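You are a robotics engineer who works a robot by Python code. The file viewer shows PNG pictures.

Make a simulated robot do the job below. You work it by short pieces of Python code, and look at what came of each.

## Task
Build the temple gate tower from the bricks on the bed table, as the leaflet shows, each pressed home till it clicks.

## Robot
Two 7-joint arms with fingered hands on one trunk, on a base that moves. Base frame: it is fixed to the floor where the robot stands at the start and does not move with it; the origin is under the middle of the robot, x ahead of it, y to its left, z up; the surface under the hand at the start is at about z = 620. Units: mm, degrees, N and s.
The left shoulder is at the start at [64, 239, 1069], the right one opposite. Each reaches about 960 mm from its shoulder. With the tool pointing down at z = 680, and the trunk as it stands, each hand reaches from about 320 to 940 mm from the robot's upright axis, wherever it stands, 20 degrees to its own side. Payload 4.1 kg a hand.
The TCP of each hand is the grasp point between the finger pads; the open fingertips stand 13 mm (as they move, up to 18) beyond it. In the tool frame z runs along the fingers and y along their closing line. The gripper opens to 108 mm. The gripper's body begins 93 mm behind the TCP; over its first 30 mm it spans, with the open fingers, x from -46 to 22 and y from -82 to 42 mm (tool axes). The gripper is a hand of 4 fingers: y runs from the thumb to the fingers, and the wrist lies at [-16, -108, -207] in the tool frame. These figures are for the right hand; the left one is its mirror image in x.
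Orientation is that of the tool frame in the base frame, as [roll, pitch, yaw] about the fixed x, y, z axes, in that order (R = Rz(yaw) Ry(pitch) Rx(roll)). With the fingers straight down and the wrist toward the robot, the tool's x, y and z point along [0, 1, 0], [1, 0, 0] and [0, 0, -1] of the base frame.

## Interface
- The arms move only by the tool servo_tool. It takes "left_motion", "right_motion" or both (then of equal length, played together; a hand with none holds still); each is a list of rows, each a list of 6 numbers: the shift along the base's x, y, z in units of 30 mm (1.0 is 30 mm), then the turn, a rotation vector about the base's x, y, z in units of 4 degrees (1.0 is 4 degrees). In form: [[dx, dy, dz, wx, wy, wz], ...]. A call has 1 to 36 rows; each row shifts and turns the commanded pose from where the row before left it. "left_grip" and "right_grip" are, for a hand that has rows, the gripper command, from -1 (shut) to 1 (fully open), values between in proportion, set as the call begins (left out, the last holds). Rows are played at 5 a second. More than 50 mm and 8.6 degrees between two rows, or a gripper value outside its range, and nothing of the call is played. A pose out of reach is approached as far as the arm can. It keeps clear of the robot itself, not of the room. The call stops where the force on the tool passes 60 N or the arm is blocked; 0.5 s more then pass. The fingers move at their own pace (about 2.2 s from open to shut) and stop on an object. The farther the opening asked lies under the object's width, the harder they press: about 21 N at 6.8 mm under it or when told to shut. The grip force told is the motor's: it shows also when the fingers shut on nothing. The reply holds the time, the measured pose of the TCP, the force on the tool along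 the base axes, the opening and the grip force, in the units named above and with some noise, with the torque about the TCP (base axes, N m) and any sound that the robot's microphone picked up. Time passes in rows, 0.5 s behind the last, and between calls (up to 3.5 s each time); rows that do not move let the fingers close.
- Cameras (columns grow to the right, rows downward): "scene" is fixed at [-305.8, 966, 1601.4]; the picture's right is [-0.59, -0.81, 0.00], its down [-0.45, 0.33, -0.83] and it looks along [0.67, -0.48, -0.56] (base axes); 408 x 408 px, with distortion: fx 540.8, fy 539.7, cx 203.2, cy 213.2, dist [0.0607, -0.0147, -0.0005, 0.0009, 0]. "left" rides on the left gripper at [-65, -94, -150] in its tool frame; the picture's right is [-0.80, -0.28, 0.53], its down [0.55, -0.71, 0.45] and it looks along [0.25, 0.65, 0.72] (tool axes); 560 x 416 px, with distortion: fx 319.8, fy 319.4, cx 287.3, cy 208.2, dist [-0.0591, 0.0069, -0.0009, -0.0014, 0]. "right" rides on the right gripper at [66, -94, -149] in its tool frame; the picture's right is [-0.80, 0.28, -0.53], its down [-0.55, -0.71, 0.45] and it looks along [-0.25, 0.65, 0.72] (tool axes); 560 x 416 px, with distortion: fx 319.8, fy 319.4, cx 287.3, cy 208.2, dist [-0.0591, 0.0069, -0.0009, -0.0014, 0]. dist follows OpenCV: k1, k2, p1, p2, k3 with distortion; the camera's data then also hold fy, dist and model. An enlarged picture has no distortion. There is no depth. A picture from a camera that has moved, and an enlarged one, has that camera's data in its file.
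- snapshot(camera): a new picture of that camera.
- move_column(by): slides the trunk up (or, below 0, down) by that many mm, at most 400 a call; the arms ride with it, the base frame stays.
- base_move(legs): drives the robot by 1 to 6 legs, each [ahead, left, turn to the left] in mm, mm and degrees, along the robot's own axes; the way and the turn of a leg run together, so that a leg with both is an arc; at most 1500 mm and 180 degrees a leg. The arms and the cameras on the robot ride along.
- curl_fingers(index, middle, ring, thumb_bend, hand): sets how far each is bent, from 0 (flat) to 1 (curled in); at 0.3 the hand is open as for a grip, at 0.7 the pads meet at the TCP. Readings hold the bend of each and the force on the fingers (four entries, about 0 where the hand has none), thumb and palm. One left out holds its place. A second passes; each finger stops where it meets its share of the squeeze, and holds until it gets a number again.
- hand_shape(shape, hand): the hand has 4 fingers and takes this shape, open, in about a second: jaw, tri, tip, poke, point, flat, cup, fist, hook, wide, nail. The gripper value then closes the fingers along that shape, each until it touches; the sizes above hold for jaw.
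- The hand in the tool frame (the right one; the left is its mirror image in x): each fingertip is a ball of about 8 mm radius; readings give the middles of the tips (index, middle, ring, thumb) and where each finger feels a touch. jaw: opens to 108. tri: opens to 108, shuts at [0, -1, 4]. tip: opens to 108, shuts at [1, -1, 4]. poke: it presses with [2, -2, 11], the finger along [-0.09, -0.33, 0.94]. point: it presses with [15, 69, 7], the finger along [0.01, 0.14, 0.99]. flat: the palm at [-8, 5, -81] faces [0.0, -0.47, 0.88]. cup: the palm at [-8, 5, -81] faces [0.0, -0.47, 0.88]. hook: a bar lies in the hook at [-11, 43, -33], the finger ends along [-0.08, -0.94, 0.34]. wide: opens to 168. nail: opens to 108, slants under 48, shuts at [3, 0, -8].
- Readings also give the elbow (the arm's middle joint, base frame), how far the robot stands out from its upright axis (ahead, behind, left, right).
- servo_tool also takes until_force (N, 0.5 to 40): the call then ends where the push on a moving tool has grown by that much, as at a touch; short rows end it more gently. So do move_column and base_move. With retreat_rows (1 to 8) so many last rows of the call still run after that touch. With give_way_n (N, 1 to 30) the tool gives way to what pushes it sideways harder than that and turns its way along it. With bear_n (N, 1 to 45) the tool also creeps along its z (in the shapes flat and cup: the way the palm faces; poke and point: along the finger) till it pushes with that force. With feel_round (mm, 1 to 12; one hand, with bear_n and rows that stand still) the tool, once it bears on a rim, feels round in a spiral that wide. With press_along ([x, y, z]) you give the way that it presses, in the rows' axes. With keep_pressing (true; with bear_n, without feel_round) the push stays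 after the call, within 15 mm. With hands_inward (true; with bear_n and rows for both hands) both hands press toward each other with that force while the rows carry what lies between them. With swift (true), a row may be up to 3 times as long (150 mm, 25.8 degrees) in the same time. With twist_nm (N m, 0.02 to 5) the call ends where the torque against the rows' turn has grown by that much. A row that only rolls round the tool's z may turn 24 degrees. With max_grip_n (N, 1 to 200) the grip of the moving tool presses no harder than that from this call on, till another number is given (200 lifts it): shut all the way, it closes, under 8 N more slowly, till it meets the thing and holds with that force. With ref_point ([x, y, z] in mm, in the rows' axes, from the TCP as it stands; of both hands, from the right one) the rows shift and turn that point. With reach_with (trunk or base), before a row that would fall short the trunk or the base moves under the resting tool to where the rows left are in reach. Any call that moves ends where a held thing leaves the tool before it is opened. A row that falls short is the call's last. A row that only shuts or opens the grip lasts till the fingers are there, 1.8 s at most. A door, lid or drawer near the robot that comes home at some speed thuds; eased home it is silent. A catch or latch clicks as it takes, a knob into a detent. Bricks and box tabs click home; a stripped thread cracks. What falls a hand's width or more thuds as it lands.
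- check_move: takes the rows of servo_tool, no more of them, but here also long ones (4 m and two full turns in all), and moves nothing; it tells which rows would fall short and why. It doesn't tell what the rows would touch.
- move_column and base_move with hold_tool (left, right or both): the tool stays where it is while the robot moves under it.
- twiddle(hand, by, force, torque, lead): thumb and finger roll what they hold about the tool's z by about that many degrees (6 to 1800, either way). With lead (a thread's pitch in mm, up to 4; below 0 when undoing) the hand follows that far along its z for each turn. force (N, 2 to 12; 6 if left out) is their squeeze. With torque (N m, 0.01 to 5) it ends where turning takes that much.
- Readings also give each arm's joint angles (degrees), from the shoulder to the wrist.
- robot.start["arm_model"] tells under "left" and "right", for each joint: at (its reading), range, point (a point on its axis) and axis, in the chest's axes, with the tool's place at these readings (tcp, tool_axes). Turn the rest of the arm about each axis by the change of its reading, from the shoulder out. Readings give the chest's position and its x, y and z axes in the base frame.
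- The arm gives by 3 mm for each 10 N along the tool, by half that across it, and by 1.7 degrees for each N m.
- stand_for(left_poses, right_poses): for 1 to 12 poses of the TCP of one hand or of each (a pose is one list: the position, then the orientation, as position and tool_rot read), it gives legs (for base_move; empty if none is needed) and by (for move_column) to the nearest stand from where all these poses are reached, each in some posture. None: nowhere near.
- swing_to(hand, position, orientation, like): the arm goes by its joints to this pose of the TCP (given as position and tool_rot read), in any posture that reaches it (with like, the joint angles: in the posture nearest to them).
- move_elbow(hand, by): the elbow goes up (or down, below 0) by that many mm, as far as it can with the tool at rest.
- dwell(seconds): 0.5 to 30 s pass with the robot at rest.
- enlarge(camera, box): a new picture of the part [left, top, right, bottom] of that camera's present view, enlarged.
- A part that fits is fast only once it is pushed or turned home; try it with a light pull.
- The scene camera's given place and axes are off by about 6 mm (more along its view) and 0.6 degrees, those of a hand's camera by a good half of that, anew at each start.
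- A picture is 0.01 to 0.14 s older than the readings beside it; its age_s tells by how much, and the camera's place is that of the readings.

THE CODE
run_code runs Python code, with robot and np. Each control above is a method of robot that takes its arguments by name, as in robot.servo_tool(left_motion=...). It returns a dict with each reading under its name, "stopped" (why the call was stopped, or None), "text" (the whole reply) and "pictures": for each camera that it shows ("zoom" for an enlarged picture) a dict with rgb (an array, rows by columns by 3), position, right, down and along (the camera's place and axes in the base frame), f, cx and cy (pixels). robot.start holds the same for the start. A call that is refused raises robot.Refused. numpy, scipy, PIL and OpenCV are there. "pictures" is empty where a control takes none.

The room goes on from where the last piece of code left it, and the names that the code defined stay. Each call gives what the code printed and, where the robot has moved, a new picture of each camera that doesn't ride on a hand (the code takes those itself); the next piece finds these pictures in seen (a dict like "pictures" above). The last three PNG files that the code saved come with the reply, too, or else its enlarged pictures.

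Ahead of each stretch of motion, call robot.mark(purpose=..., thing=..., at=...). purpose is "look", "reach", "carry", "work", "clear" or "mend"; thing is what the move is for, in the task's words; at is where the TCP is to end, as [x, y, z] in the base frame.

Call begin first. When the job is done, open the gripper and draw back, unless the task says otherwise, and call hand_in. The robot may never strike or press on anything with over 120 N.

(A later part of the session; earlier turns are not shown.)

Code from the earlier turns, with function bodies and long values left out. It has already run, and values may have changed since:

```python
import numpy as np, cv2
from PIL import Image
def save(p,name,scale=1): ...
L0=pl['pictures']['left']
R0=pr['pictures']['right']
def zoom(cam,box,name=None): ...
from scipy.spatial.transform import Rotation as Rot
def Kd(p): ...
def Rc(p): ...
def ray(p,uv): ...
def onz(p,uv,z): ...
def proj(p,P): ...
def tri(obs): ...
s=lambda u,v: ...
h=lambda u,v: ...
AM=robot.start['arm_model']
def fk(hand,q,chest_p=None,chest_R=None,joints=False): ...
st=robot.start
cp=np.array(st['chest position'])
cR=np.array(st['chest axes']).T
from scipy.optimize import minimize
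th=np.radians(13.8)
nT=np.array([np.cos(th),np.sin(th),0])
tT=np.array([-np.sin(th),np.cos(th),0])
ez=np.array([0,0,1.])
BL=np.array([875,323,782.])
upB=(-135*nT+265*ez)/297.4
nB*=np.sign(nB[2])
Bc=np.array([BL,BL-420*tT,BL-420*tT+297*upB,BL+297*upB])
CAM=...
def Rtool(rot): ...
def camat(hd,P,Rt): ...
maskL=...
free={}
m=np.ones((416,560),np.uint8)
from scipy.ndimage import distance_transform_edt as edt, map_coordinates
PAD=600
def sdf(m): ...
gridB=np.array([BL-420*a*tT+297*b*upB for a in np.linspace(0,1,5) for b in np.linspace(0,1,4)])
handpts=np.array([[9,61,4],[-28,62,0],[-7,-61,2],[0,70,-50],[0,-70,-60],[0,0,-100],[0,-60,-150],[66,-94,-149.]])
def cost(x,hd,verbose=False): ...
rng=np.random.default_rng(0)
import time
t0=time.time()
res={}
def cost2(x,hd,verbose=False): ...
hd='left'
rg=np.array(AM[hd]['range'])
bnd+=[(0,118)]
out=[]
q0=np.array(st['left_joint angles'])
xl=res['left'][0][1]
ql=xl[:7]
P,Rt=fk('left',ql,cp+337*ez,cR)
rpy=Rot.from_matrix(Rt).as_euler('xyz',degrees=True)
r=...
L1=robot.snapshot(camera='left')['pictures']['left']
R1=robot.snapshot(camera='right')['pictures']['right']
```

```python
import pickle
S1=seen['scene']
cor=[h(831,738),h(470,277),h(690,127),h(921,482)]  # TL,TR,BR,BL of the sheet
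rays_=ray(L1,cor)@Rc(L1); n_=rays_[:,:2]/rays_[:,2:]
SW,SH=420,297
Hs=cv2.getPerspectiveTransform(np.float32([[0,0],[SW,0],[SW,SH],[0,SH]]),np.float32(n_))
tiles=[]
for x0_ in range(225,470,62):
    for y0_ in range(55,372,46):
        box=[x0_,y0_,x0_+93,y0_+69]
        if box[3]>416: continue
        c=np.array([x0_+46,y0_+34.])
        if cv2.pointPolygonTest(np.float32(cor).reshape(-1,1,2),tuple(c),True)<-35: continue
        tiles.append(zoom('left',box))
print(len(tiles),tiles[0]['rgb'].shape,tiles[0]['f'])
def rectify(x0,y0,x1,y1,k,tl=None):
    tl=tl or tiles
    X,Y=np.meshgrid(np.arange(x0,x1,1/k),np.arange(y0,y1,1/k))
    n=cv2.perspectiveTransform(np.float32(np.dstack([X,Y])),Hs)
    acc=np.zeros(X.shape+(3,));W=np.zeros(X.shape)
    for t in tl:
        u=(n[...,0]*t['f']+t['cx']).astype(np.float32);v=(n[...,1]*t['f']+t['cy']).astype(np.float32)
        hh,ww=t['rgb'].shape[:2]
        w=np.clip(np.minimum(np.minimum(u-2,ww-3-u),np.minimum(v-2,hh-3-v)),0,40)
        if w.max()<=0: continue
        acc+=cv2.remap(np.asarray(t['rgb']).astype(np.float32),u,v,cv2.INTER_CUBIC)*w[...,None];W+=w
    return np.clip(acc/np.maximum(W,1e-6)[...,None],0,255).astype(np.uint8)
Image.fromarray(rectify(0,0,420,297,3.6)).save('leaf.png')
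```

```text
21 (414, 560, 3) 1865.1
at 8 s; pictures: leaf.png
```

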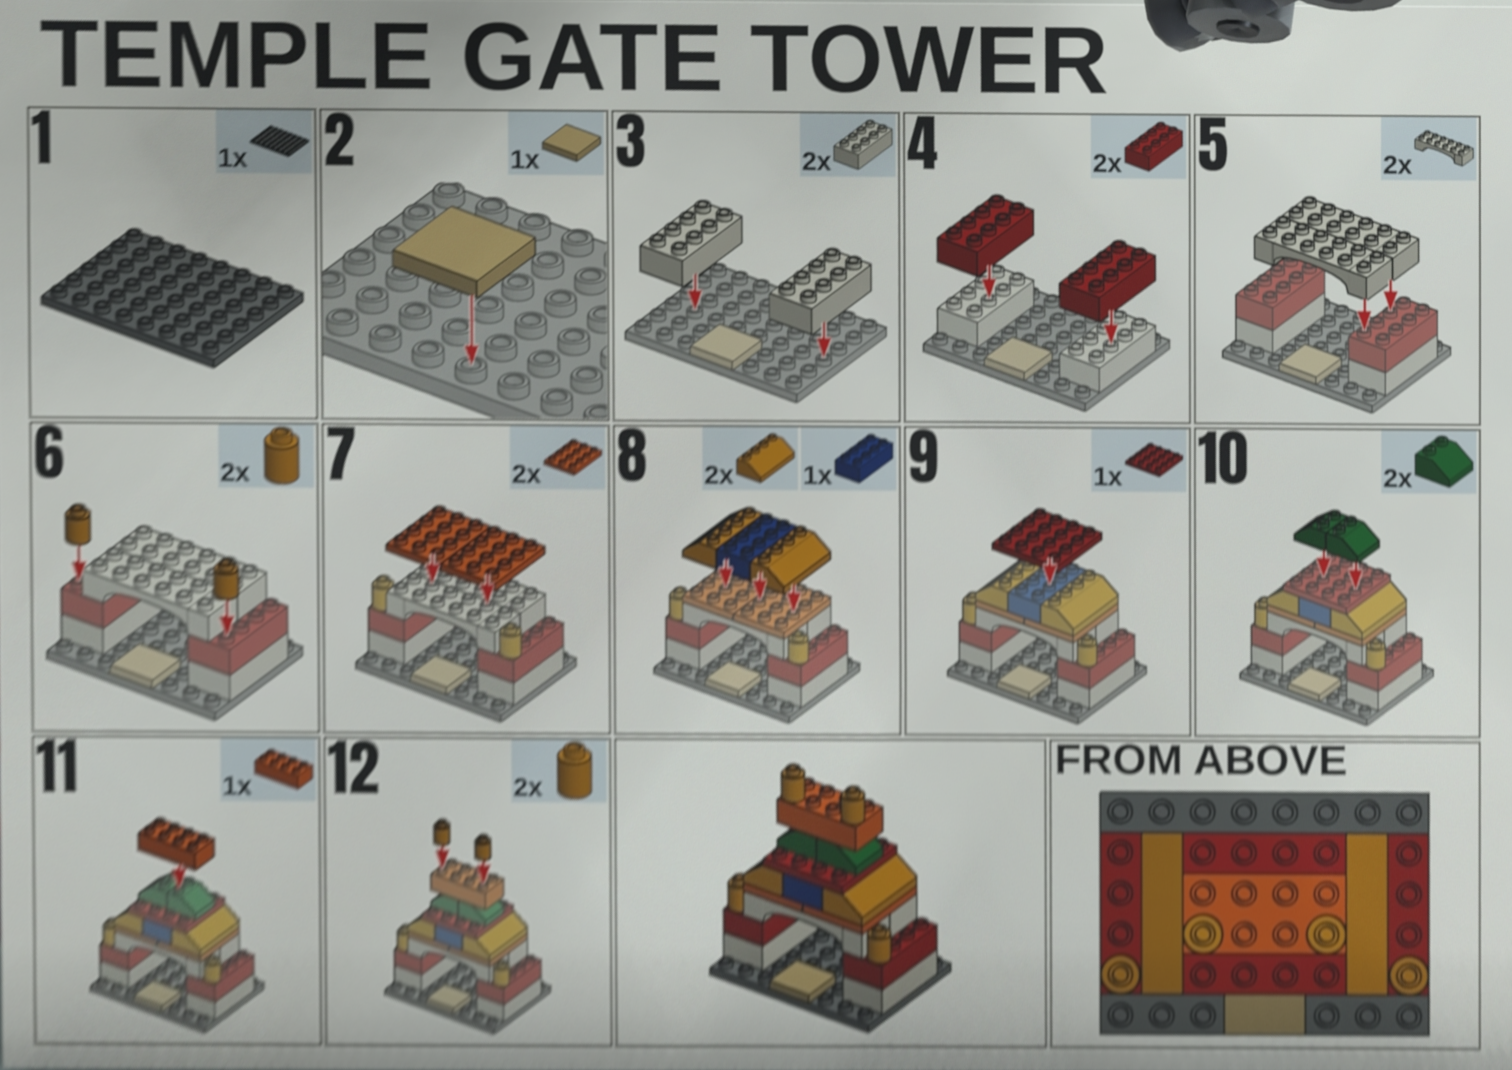

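```python
Image.fromarray(rectify(88,30,255,117,9)).save('a1.png')
Image.fromarray(rectify(250,30,415,117,9)).save('a2.png')
Image.fromarray(rectify(170,203,415,292,6)).save('a3.png')
```

```text
at 8 s; pictures: a1.png, a2.png, a3.png
```

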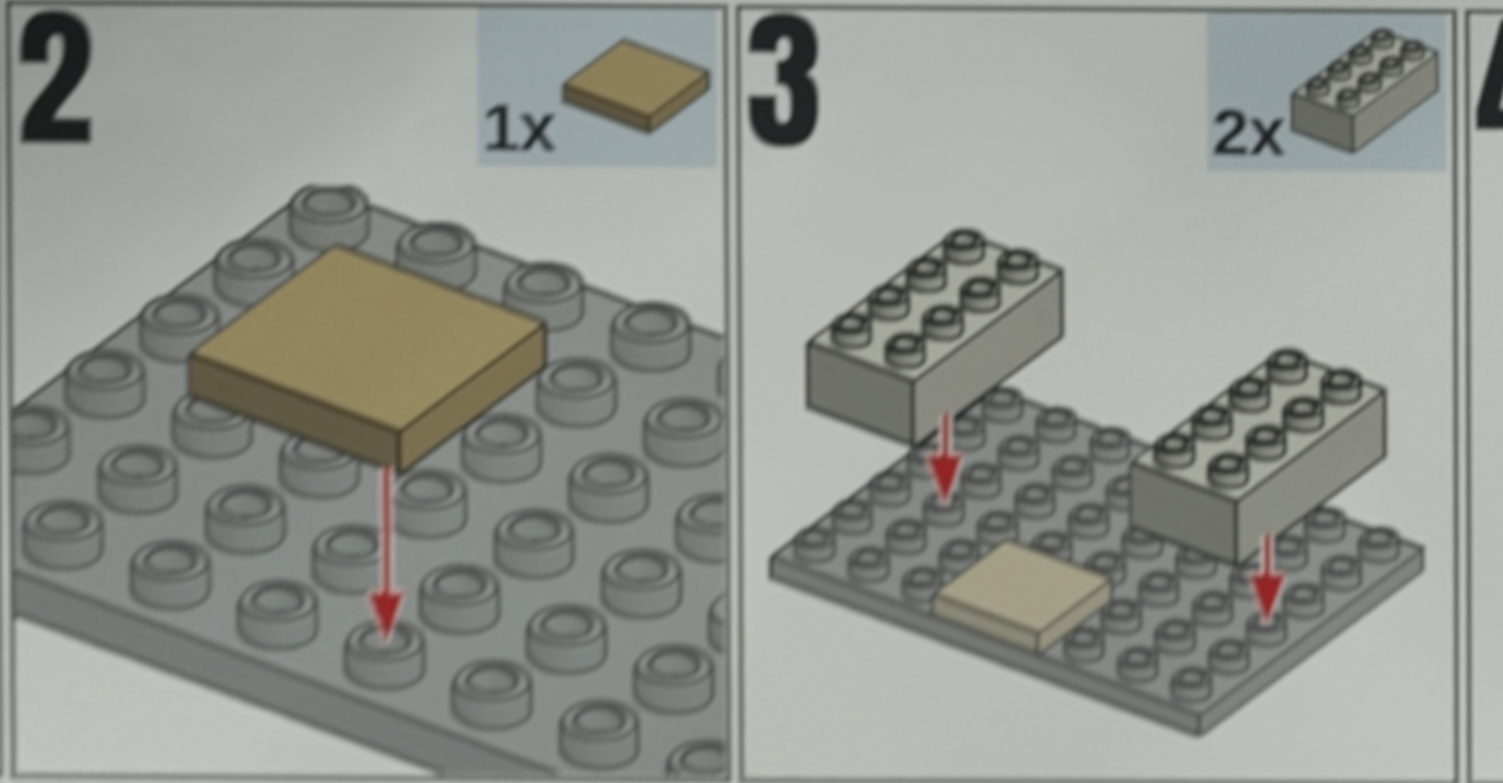

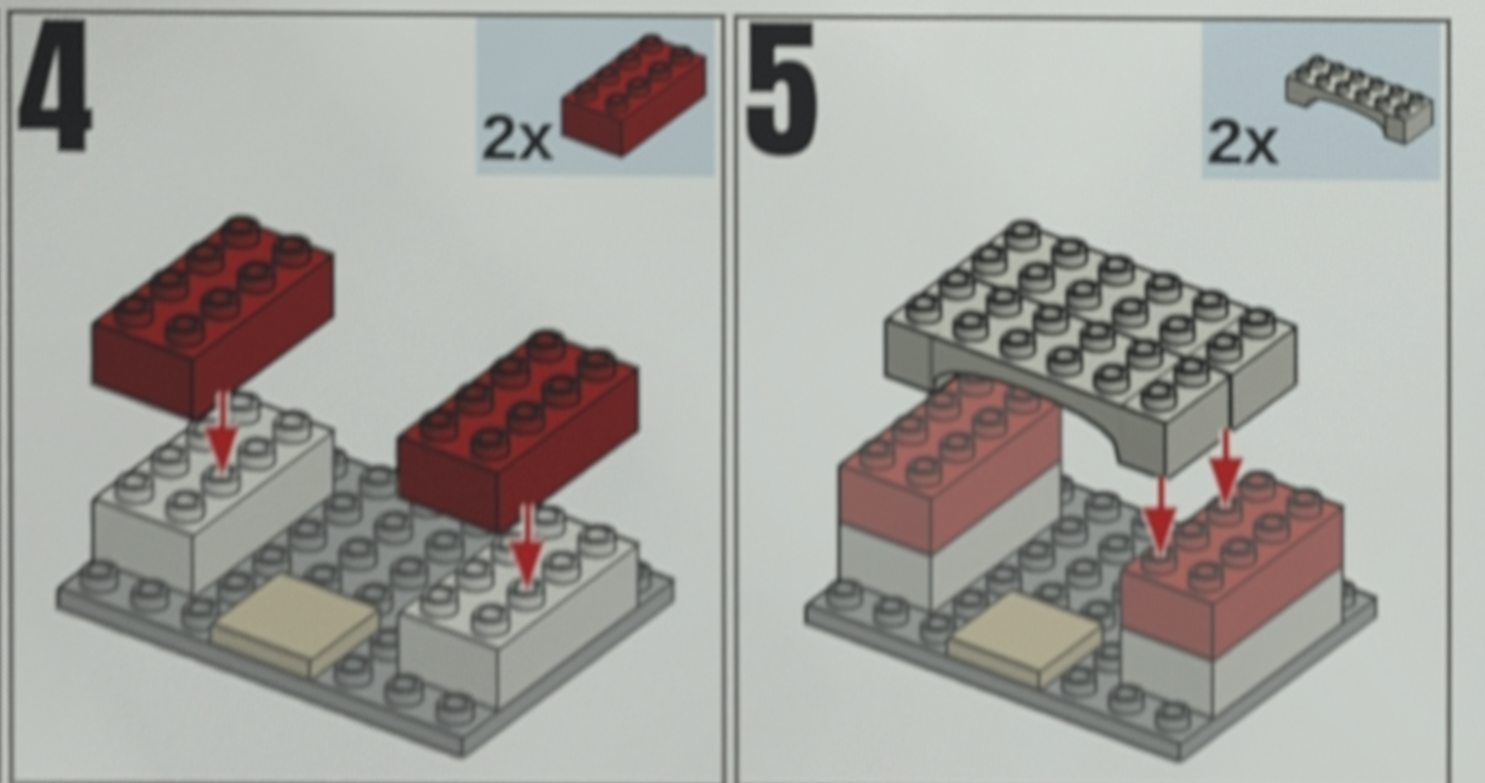

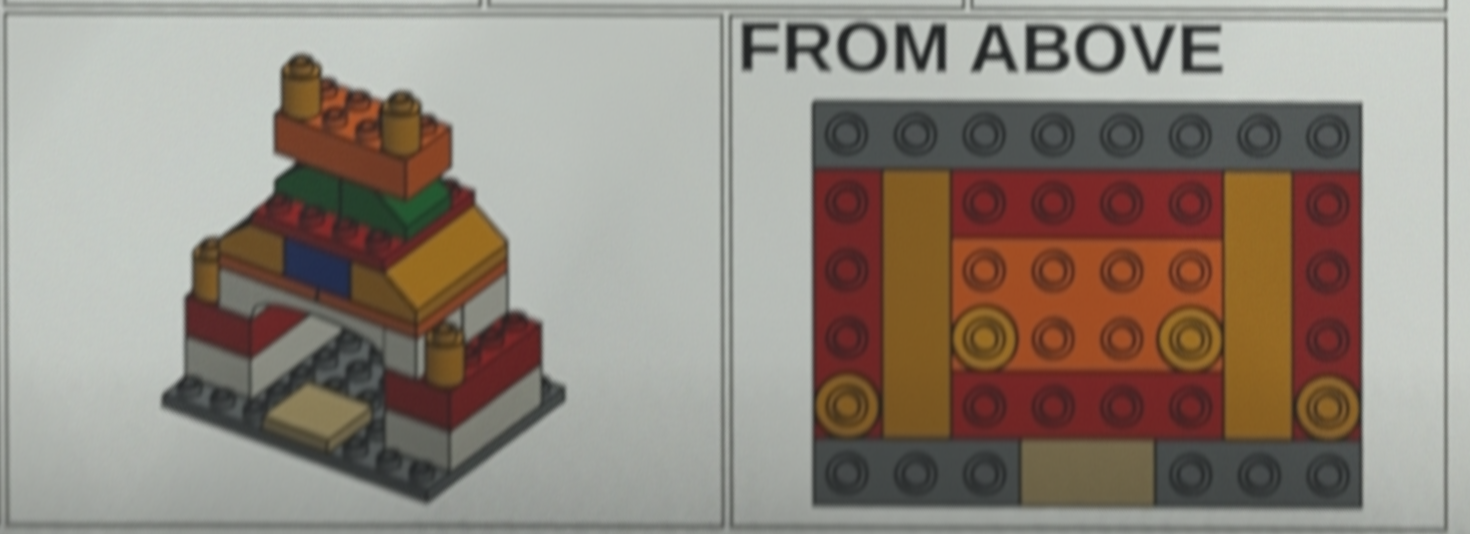

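```python
Image.fromarray(rectify(7,117,172,205,9)).save('b1.png')
Image.fromarray(rectify(170,117,415,205,6.3)).save('b2.png')
Image.fromarray(rectify(7,203,172,292,9)).save('b3.png')
```

```text
at 8 s; pictures: b1.png, b2.png, b3.png
```

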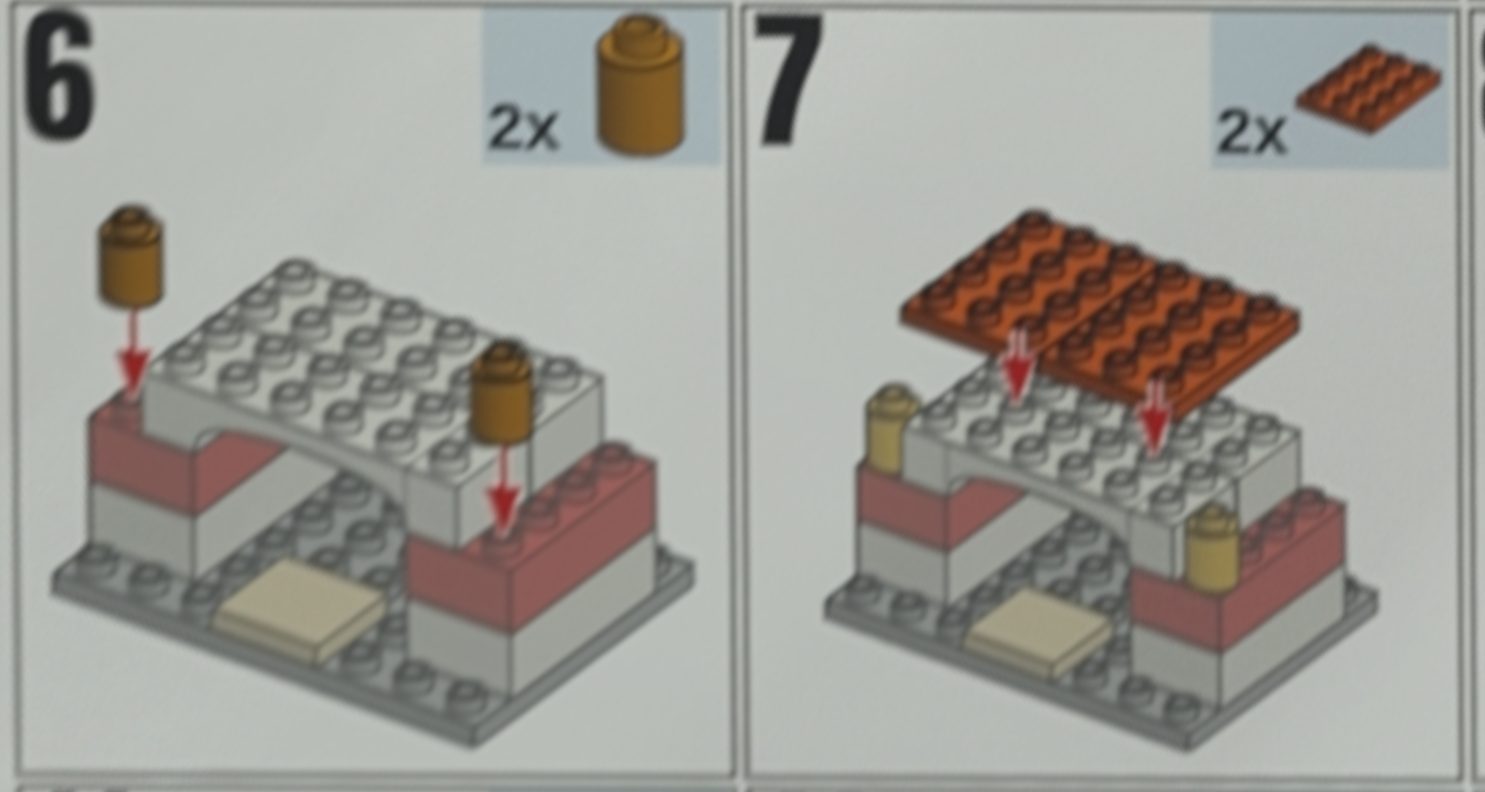

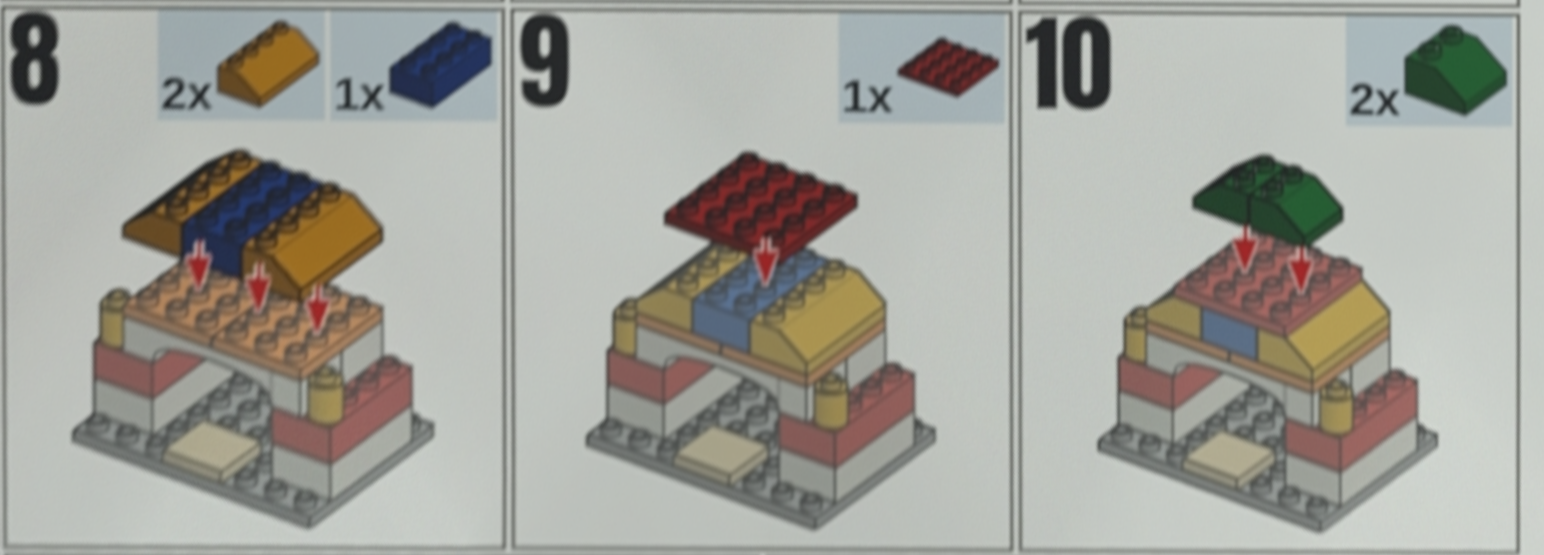

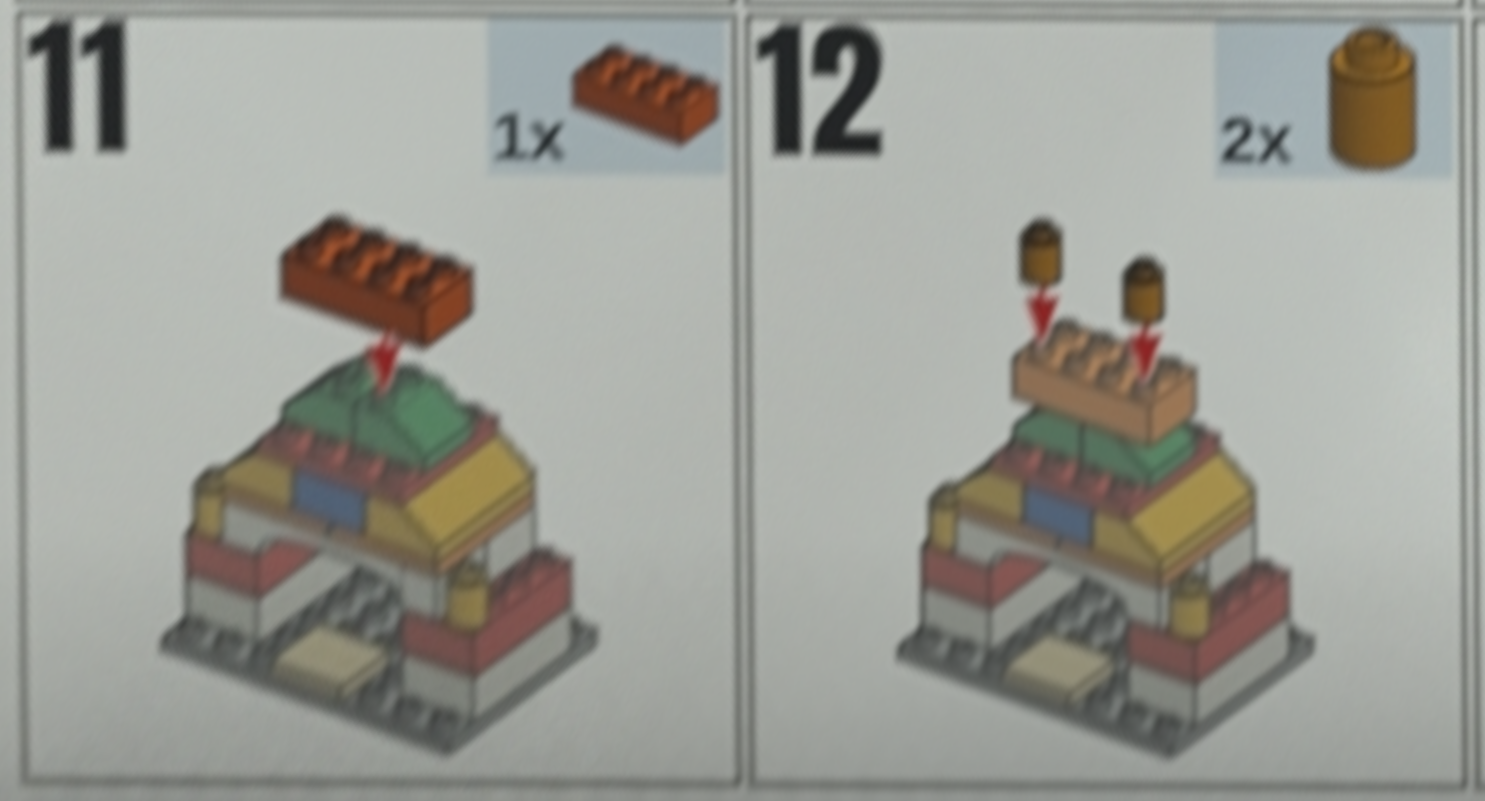

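```python
ZT=776
approx={ # scene pixel (2.5x) of each piece's middle
'base':(406,680),'rplate':(287,735),'greenL':(286,817),'goldA':(393,770),'goldB':(188,726),'goldC':(116,596),'archA':(146,657),'whiteL':(250,604),
'archB':(335,580),'yelL':(308,522),'orange':(395,518),'redL':(466,560),'yelR':(553,510),'blue':(643,468),'greenR':(662,523),'tile':(705,502),'whiteR':(713,535),
'redR':(699,437),'oplA':(755,477),'oplB':(779,432),'goldD':(852,431)}
POS={k:onz(S1,s(*v),ZT+10) for k,v in approx.items()}
for k,v in POS.items(): print(k,v)
def zoom_at(cam,P,pic=None,mag=6):
    pic=pic or robot.snapshot(camera=cam)['pictures'][cam]
    uv=proj(pic,P); H,W=pic['rgb'].shape[:2]
    w,hh=W/mag,H/mag
    c=(np.array(P)-pic['position'])@Rc(pic)
    if c[2]<0 or not(-5<uv[0]<W+5 and -5<uv[1]<H+5): return None
    x0=int(round(np.clip(uv[0]-w/2,0,W-w))); y0=int(round(np.clip(uv[1]-hh/2,0,H-hh)))
    return zoom(cam,[x0,y0,min(W,x0+int(round(w))),min(H,y0+int(round(hh)))])
Z1={}
for k,P in POS.items():
    for cam,pic in (('scene',S1),('left',L1),('right',R1)):
        z=zoom_at(cam,P,pic,5.5 if k=='base' else 6)
        if z is not None: Z1[k,cam]=z
def sheet(pics,name,cols=4,sc=1):
    ims=[np.asarray(p['rgb'] if isinstance(p,dict) else p).astype(np.uint8) for p in pics]
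    H=max(i.shape[0] for i in ims);W=max(i.shape[1] for i in ims);rows=-(-len(ims)//cols)
    M=np.zeros((rows*H,min(cols,len(ims))*W,3),np.uint8)
    for n,i in enumerate(ims): M[n//cols*H:n//cols*H+i.shape[0],n%cols*W:n%cols*W+i.shape[1]]=i
    if sc!=1: M=cv2.resize(M,None,fx=sc,fy=sc,interpolation=cv2.INTER_AREA if sc<1 else cv2.INTER_CUBIC)
    Image.fromarray(M).save(name)
sheet([Z1[k,'scene'] for k in ['base','rplate','greenL','goldA','archA','whiteL','archB','yelL','yelR','tile','oplA','goldD']],'a1.png',4)
sheet([Z1[k,'left'] for k in ['base','archB','yelL','orange','tile','oplA']],'a2.png',3)
sheet([zoom('right',[60,70,160,160]),zoom('right',[160,30,260,120]),zoom('right',[270,160,370,240]),zoom('left',[200,150,300,240])],'a3.png',2)
```

```text
base [529.  479.8 786. ]
rplate [527.3 604.2 786. ]
greenL [440.4 651.3 786. ]
goldA [435.4 551.8 786. ]
goldB [589.2 669.3 786. ]
goldC [809.5 645.4 786. ]
archA [701.4 660.3 786. ]
whiteL [718.9 543.3 786. ]
archB [704.9 454.4 786. ]
yelL [815.7 424.6 786. ]
orange [767.1 343.7 786. ]
redL [655.8 325.8 786. ]
yelR [678.7 193.8 786. ]
blue [688.6  55.3 786. ]
greenR [588.8 113.6 786. ]
tile [592.7  47.  786. ]
whiteR [539.2  84.8 786. ]
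redR [703.8 -45.7 786. ]
oplA [598.5 -35.2 786. ]
oplB [ 656.2 -131.5  786. ]
goldD [ 606.5 -203.9  786. ]
at 8 s; pictures: a1.png, a2.png, a3.png
```

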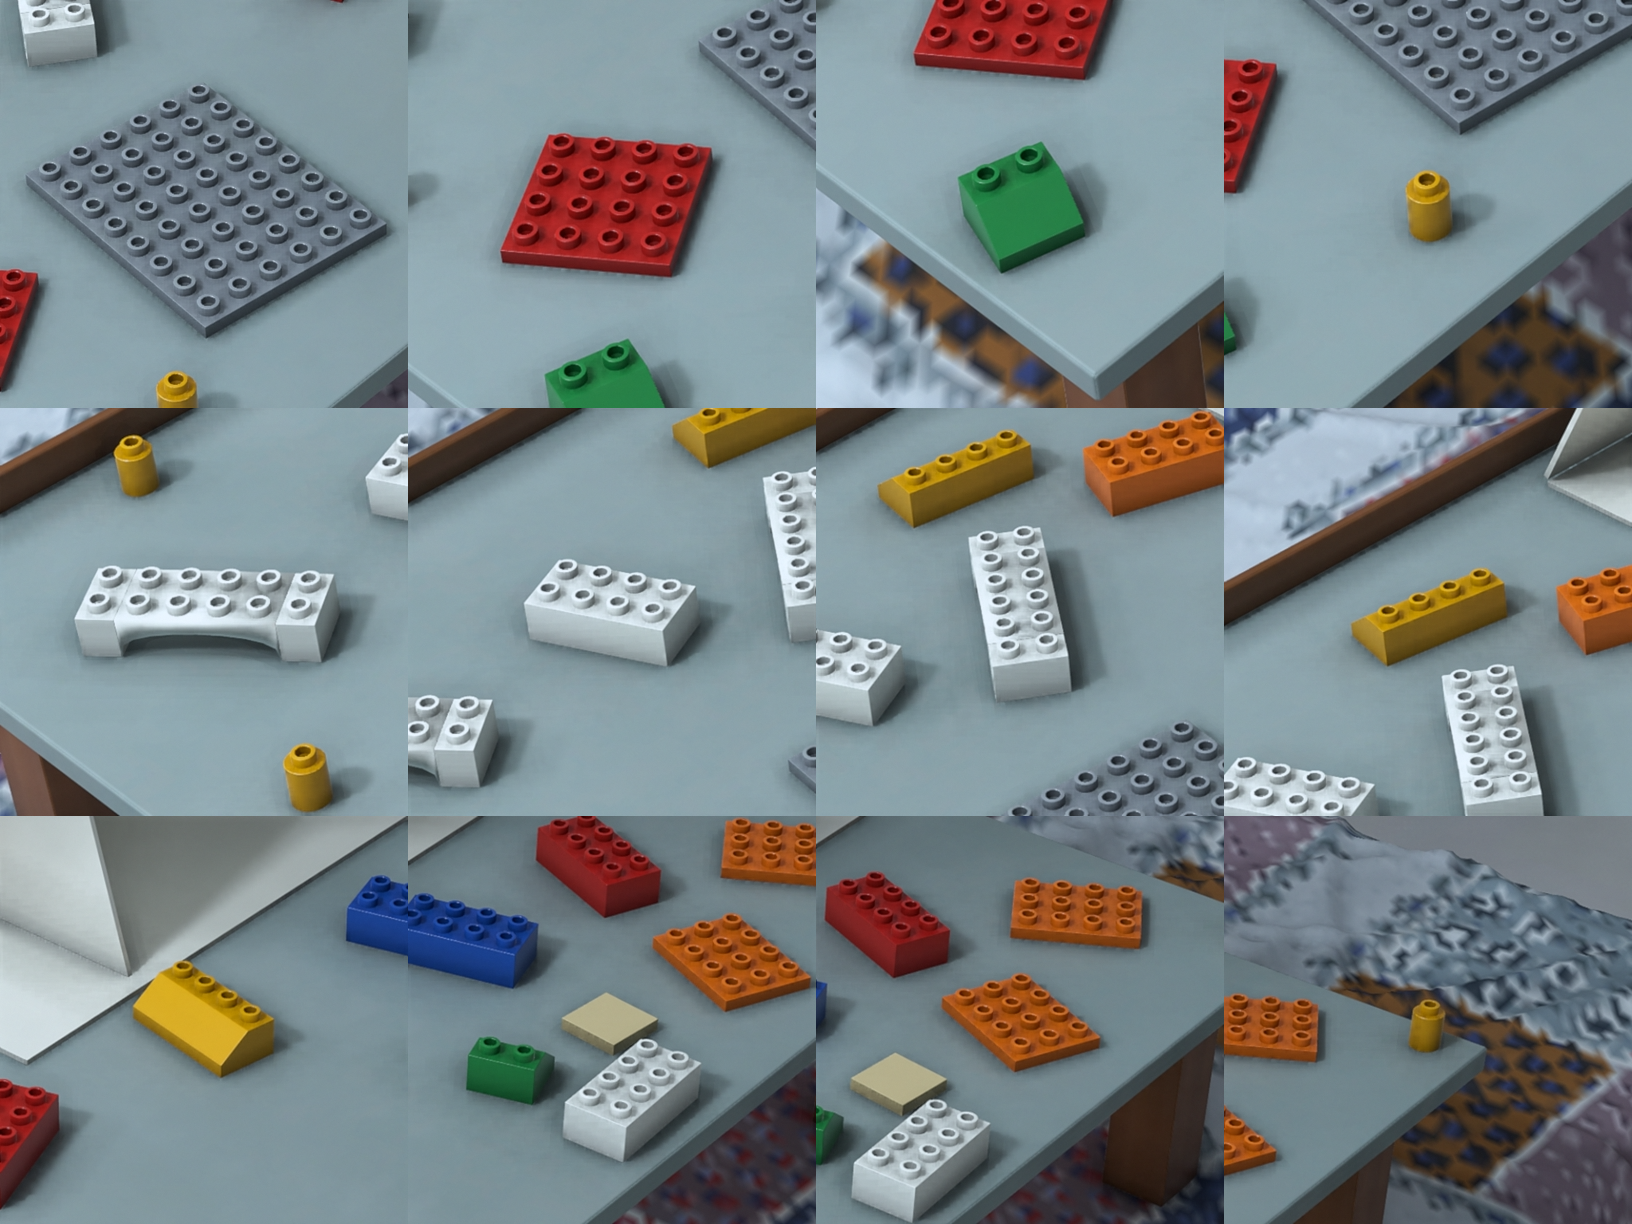

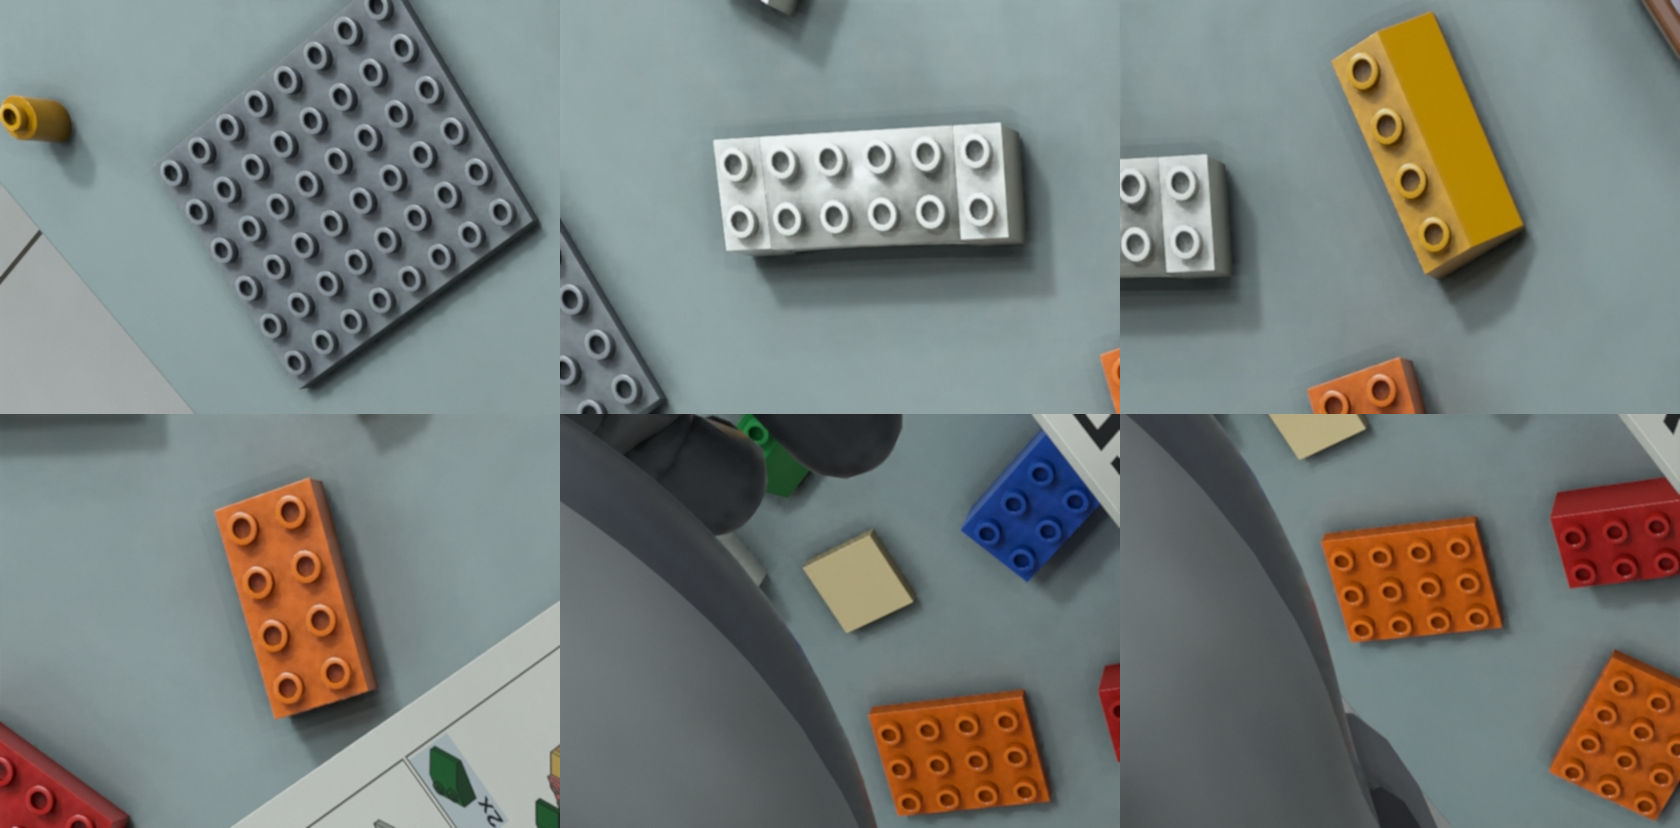

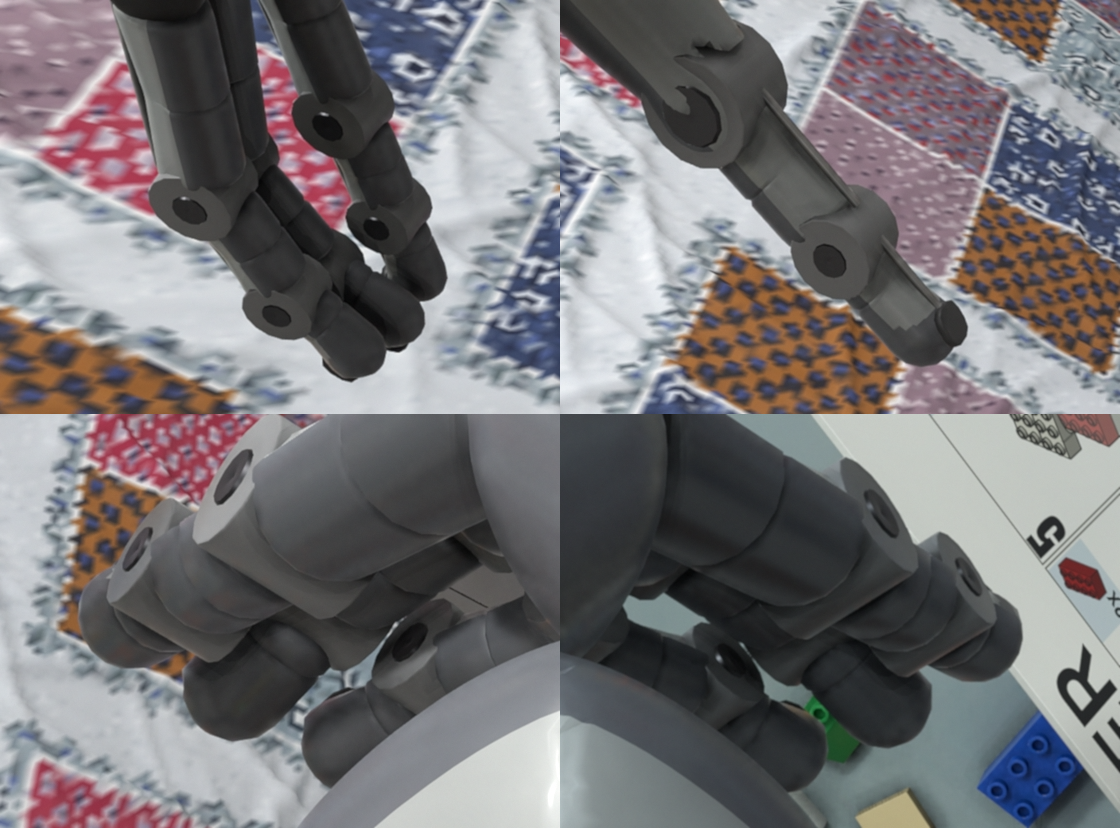

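```python
src=r'''
import numpy as np, cv2
from scipy.spatial.transform import Rotation as Rot
from scipy.optimize import least_squares
from scipy.ndimage import map_coordinates
G=dict(p=16.0,hB=19.2,hP=6.4,rS=4.8,rI=3.1,hS=3.6,hl=3.6,gap=0.1,rG=7.9)
TYPES={'base':('plate',8,6),'rplate':('plate',4,4),'oplA':('plate',3,4),'oplB':('plate',3,4),'tile':('tile',2,2),
 'greenL':('slope',2,2),'greenR':('slope',2,2),'yelL':('slope',2,4),'yelR':('slope',2,4),
 'archA':('arch',6,2),'archB':('arch',6,2),'whiteL':('brick',2,4),'whiteR':('brick',2,4),'redL':('brick',2,4),'redR':('brick',2,4),
 'blue':('brick',2,4),'orange':('brick',2,4),'goldA':('round',1,1),'goldB':('round',1,1),'goldC':('round',1,1),'goldD':('round',1,1)}
def height(k): return G['hP'] if TYPES[k][0] in('plate','tile') else G['hB']
def studs(k):
    t,nx,ny=TYPES[k];p=G['p']
    if t=='tile': return np.zeros((0,2))
    return np.array([[(i-(nx-1)/2)*p,(j-(ny-1)/2)*p] for i in range(1 if t=='slope' else nx) for j in range(ny)])
def boxH(x0,x1,y0,y1,z0,z1): return [(-1,0,0,-x0),(1,0,0,x1),(0,-1,0,-y0),(0,1,0,y1),(0,0,-1,-z0),(0,0,1,z1)]
def solids(k):
    t,nx,ny=TYPES[k];p=G['p'];a=nx*p/2-G['gap'];b=ny*p/2-G['gap'];h=height(k)
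    poly=[];cyl=[(x,y,G['rS'],h-0.2,h+G['hS']) for x,y in studs(k)]
    if t=='round': cyl.append((0,0,G['rG'],0,h))
    elif t=='arch': poly=[boxH(-a,-a+p,-b,b,0,h),boxH(a-p,a,-b,b,0,h),boxH(-a,a,-b,b,h*0.65,h)]
    else:
        H=boxH(-a,a,-b,b,0,h)
        if t=='slope':
            n=np.array([h-G['hl'],0,a]);n/=np.linalg.norm(n);H.append((n[0],0,n[2],n[2]*h))
        poly=[H]
    return [np.array(H,float) for H in poly],np.array(cyl,float).reshape(-1,5)
def hidden(k,P,C,eps=0.12):
    """P points, C camera, both in the frame of piece k"""
    D=C-P;hid=np.zeros(len(P),bool);poly,cyl=solids(k)
    for H in poly:
        num=H[:,3]-eps-P@H[:,:3].T;den=D@H[:,:3].T
        with np.errstate(divide='ignore',invalid='ignore'): t=num/den
        t0=np.where(den<0,t,0).max(1);t1=np.where(den>0,t,1).min(1)
        hid|=(np.maximum(t0,0)<np.minimum(t1,1))&~((den==0)&(num<0)).any(1)
    if len(cyl):
        ox=P[:,None,0]-cyl[:,0];oy=P[:,None,1]-cyl[:,1];A=(D[:,0]**2+D[:,1]**2)[:,None]+1e-9
        B=ox*D[:,0:1]+oy*D[:,1:2];Cc=ox**2+oy**2-(cyl[:,2]-eps)**2;di=B*B-A*Cc;sq=np.sqrt(np.maximum(di,0))
        za=(cyl[:,3]+eps-P[:,2:3])/D[:,2:3];zb=(cyl[:,4]-eps-P[:,2:3])/D[:,2:3]
        t0=np.maximum(np.maximum((-B-sq)/A,np.minimum(za,zb)),0);t1=np.minimum(np.minimum((-B+sq)/A,np.maximum(za,zb)),1)
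        hid|=((di>0)&(t0<t1)).any(1)
    return hid
def edges(k,C,N=None):
    """fixed-count edge samples: points, tangents, kind (0 body,1 stud top,2 hole,3 stud foot/side,4 body foot)"""
    t,nx,ny=TYPES[k];p=G['p'];a=nx*p/2-G['gap'];b=ny*p/2-G['gap'];h=height(k)
    Ps=[];Ts=[];Ks=[]
    def seg(A,B,n,kind=0):
        A=np.array(A,float);B=np.array(B,float);u=(np.arange(n)+0.9)/(n+0.8)
        Ps.append(A+u[:,None]*(B-A));Ts.append(np.tile((B-A)/np.linalg.norm(B-A),(n,1)));Ks.append(np.full(n,kind))
    def circ(x,y,z,r,n,kind):
        an=np.arange(n)*2*np.pi/n;Ps.append(np.c_[x+r*np.cos(an),y+r*np.sin(an),np.full(n,z)]);Ts.append(np.c_[-np.sin(an),np.cos(an),np.zeros(n)]);Ks.append(np.full(n,kind))
    if t=='round':
        r=G['rG'];circ(0,0,h,r,32,0);circ(0,0,0,r,32,4);a0=np.arctan2(C[1],C[0]);da=np.arccos(min(1,r/np.hypot(C[0],C[1])))
        for sg in(-1,1): x,y=r*np.cos(a0+sg*da),r*np.sin(a0+sg*da);seg((x,y,0),(x,y,h),12)
    else:
        nv=3 if h<10 else 8;m=8
        for sy in(-b,b):
            if t=='slope':
                seg((-a,sy,h),(0,sy,h),m);seg((0,sy,h),(a,sy,G['hl']),m+3);seg((a,sy,0),(a,sy,G['hl']),1)
            else: seg((-a,sy,h),(a,sy,h),m*nx);seg((a,sy,0),(a,sy,h),nv)
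            seg((-a,sy,0),(-a,sy,h),nv)
            if t=='arch':
                seg((-a,sy,0),(-a+p,sy,0),m,4);seg((a-p,sy,0),(a,sy,0),m,4)
            else: seg((-a,sy,0),(a,sy,0),m*nx,4)
        for sx in(-a,a):
            seg((sx,-b,0),(sx,b,0),m*ny,4);z=G['hl'] if(t=='slope' and sx>0) else h;seg((sx,-b,z),(sx,b,z),m*ny)
        if t=='slope': seg((0,-b,h),(0,b,h),m*ny)
    ns=10 if k=='base' else 16
    for x,y in studs(k):
        circ(x,y,h+G['hS'],G['rS'],ns,1);circ(x,y,h+G['hS'],G['rI'],ns,2);circ(x,y,h,G['rS'],ns,3)
    return np.vstack(Ps),np.vstack(Ts),np.concatenate(Ks)
def T4(R=np.eye(3),t=(0,0,0)):
    T=np.eye(4);T[:3,:3]=R;T[:3,3]=t;return T
def Rz(a): return Rot.from_euler('z',a,degrees=True).as_matrix()
def pose(x,y,z,yaw): return T4(Rz(yaw),(x,y,z))
def app(T,P): return np.asarray(P,float)@T[:3,:3].T+T[:3,3]
def d6(v): return T4(Rot.from_rotvec(np.radians(v[3:6])).as_matrix(),v[:3])
inv=np.linalg.inv
def yawof(T): return np.degrees(np.arctan2(T[1,0],T[0,0]))
def pcam(pic,c):
    x=c[:,0]/c[:,2];y=c[:,1]/c[:,2]
    if pic.get('dist') is not None:
        k1,k2,p1,p2,k3=pic['dist'];r2=x*x+y*y;f=1+k1*r2+k2*r2*r2
        x,y=x*f+2*p1*x*y+p2*(r2+2*x*x),y*f+p1*(r2+2*y*y)+2*p2*x*y
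    return np.c_[x*pic['f']+pic['cx'],y*pic.get('fy',pic['f'])+pic['cy']]
def grads(pic,sig):
    key=('g',sig)
    if key not in pic:
        im=np.sqrt(np.asarray(pic['rgb']).astype(np.float32)+10)*16
        im=cv2.GaussianBlur(im,(0,0),sig)
        pic[key]=(cv2.Sobel(im,cv2.CV_32F,1,0,ksize=1)/2,cv2.Sobel(im,cv2.CV_32F,0,1,ksize=1)/2)
    return pic[key]
def gresp(pic,uv,n,sig):
    gx,gy=grads(pic,sig);sh=uv.shape[:-1]
    u=uv[...,0].astype(np.float32).reshape(sh[0],-1);v=uv[...,1].astype(np.float32).reshape(sh[0],-1)
    a=cv2.remap(gx,u,v,cv2.INTER_LINEAR).reshape(sh+(3,));b=cv2.remap(gy,u,v,cv2.INTER_LINEAR).reshape(sh+(3,))
    gn=np.sqrt(((a*n[...,0:1]+b*n[...,1:2])**2).sum(-1));gt=np.sqrt(((-a*n[...,1:2]+b*n[...,0:1])**2).sum(-1))
    return np.maximum(gn-0.7*gt,0)
def visible(k,T,pic,Tc,others=(),maskf=None):
    Cl=app(inv(T),Tc[:3,3]);P,Tn,kind=edges(k,Cl);ok=~hidden(k,P,Cl);W=app(T,P)
    for k2,T2 in others:
        if k2==k: continue
        i2=inv(T2);ok&=~hidden(k2,app(i2,W),app(i2,Tc[:3,3]),eps=-0.0)
    M=inv(Tc)@T;c=app(M,P);ok&=c[:,2]>10;c[:,2]=np.maximum(c[:,2],1);uv=pcam(pic,c);c2=app(M,P+0.2*Tn);c2[:,2]=np.maximum(c2[:,2],1);t=pcam(pic,c2)-uv
    t/=np.linalg.norm(t,axis=1,keepdims=True)+1e-12;n=np.c_[-t[:,1],t[:,0]];H,Wd=pic['rgb'].shape[:2]
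    ok&=(uv[:,0]>3)&(uv[:,0]<Wd-4)&(uv[:,1]>3)&(uv[:,1]<H-4)
    if maskf is not None: ok&=maskf(pic,uv,W,Tc)
    return dict(P=P,uv=uv,n=n,kind=kind,ok=ok,C=Cl,z=c[:,2])
def match(k,T,pic,Tc,rng,others=(),sig=1.0,maskf=None,thr=2.0):
    v=visible(k,T,pic,Tc,others,maskf);i=np.nonzero(v['ok'])[0]
    if len(i)<5: return None
    st=0.5 if rng<8 else 1.0
    d=np.arange(-rng-1,rng+1.01,st);uv=v['uv'][i][:,None]+d[None,:,None]*v['n'][i][:,None]
    g=gresp(pic,uv,np.broadcast_to(v['n'][i][:,None],uv.shape),sig)
    pk=np.zeros_like(g,bool);pk[:,1:-1]=(g[:,1:-1]>=g[:,:-2])&(g[:,1:-1]>g[:,2:])
    sc=np.where(pk,np.sqrt(g)*np.exp(-0.5*(d/(0.7*rng))**2),0);j=np.clip(sc.argmax(1),1,len(d)-2);r=np.arange(len(i))
    a,b,c=g[r,j-1],g[r,j],g[r,j+1];off=d[j]+st*np.clip(0.5*(a-c)/(a-2*b+c-1e-9),-1,1)
    good=(sc[r,j]>0)&(b>thr)
    w=np.minimum(b/10,1)**0.5*np.array([1,1,1,0.6,0.6])[v['kind'][i]]
    return dict(k=k,pic=pic,i=i[good],P=v['P'][i][good],q=(v['uv'][i]+off[:,None]*v['n'][i])[good],n=v['n'][i][good],w=w[good],C=v['C'],kind=v['kind'][i][good],nvis=len(i))
def resid(m,T,Tc,P=None):
    P=m['P'] if P is None else P
    return ((pcam(m['pic'],app(inv(Tc)@T,P))-m['q'])*m['n']).sum(1)
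def shiftsearch(k,T,pic,Tc,R=30,others=(),sig=1.5,maskf=None,step=1.5):
    v=visible(k,T,pic,Tc,others,maskf);i=np.nonzero(v['ok'])[0]
    if len(i)<5: return -1,np.zeros(2)
    if len(i)>260: i=i[np.linspace(0,len(i)-1,260).astype(int)]
    d=np.arange(-R,R+.1,step);S=np.array(np.meshgrid(d,d)).reshape(2,-1).T
    uv=v['uv'][i][:,None]+S[None];g=gresp(pic,uv,np.broadcast_to(v['n'][i][:,None],uv.shape),sig)
    sc=np.sqrt(np.minimum(g,15)).mean(0);j=sc.argmax();return sc[j],S[j]
def draw(pic,Tc,items,others=None,sc=2,maskf=None):
    im=cv2.resize(np.asarray(pic['rgb']).astype(np.uint8),None,fx=sc,fy=sc,interpolation=cv2.INTER_CUBIC)
    for k,T in items:
        v=visible(k,T,pic,Tc,items if others is None else others,maskf)
        for u in v['uv'][v['ok']]: cv2.circle(im,tuple(np.round(((u+0.5)*sc-0.5)*8).astype(int).tolist()),8,(255,0,255),-1,cv2.LINE_AA,3)
    return im
'''
open('vis.py','w').write(src); exec(src)
def Traw(p): return T4(Rc(p),p['position'])
ZT=776; EST={}
t0=time.time()
for k in POS:
    pic=Z1[k,'scene'];Tc=Traw(pic);t=TYPES[k]
    P0=onz(S1,s(*approx[k]),ZT+height(k)*0.7)
    span=1 if t[0]=='round' else 360 if t[0]=='slope' else 90 if t[1]==t[2] else 180
    best=(-1,)
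    for yaw in np.arange(0,span,4):
        T=pose(P0[0],P0[1],ZT,yaw);sc,sh=shiftsearch(k,T,pic,Tc,R=16,step=2,sig=2.0)
        if sc>best[0]: best=(sc,yaw,sh)
    c=proj(pic,[P0[0],P0[1],ZT])+best[2];P=onz(pic,c,ZT);EST[k]=np.array([P[0],P[1],best[1]]);print(k,EST[k],round(best[0],2))
print(time.time()-t0)
sheet([draw(Z1[k,'scene'],Traw(Z1[k,'scene']),[(k2,pose(*EST[k2][:2],ZT,EST[k2][2])) for k2 in EST],others=(),sc=1) for k in ['base','rplate','greenL','goldA','archA','whiteL','archB','yelL','yelR','tile','oplA','goldD']],'a1.png',4)
```

```text
base [536.7 477.2   4. ] 2.22
rplate [534.3 601.8  48. ] 2.67
greenL [439.3 652.3 176. ] 2.64
goldA [435.2 552.6   0. ] 3.02
goldB [588.4 669.2   0. ] 3.11
goldC [807.4 645.7   0. ] 3.02
archA [699.4 660.6  52. ] 2.53
whiteL [717.6 544.5 128. ] 2.42
archB [704.9 455.1 156. ] 2.53
yelL [818.7 423.7   4. ] 2.76
orange [767.3 344.5 172. ] 2.55
redL [654.7 327.5  32. ] 2.57
yelR [681.  194.5  92. ] 2.73
blue [687.2  56.7 120. ] 2.39
greenR [592.5 108.2 296. ] 2.45
tile [598.1  42.7   8. ] 2.93
whiteR [539.2  85.3  16. ] 2.48
redR [703.9 -45.4  80. ] 2.38
oplA [605.1 -41.2  80. ] 2.34
oplB [ 662.7 -139.   132. ] 2.15
goldD [ 604.  -200.4    0. ] 2.63
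10.269912481307983
at 8 s; pictures: a1.png
```

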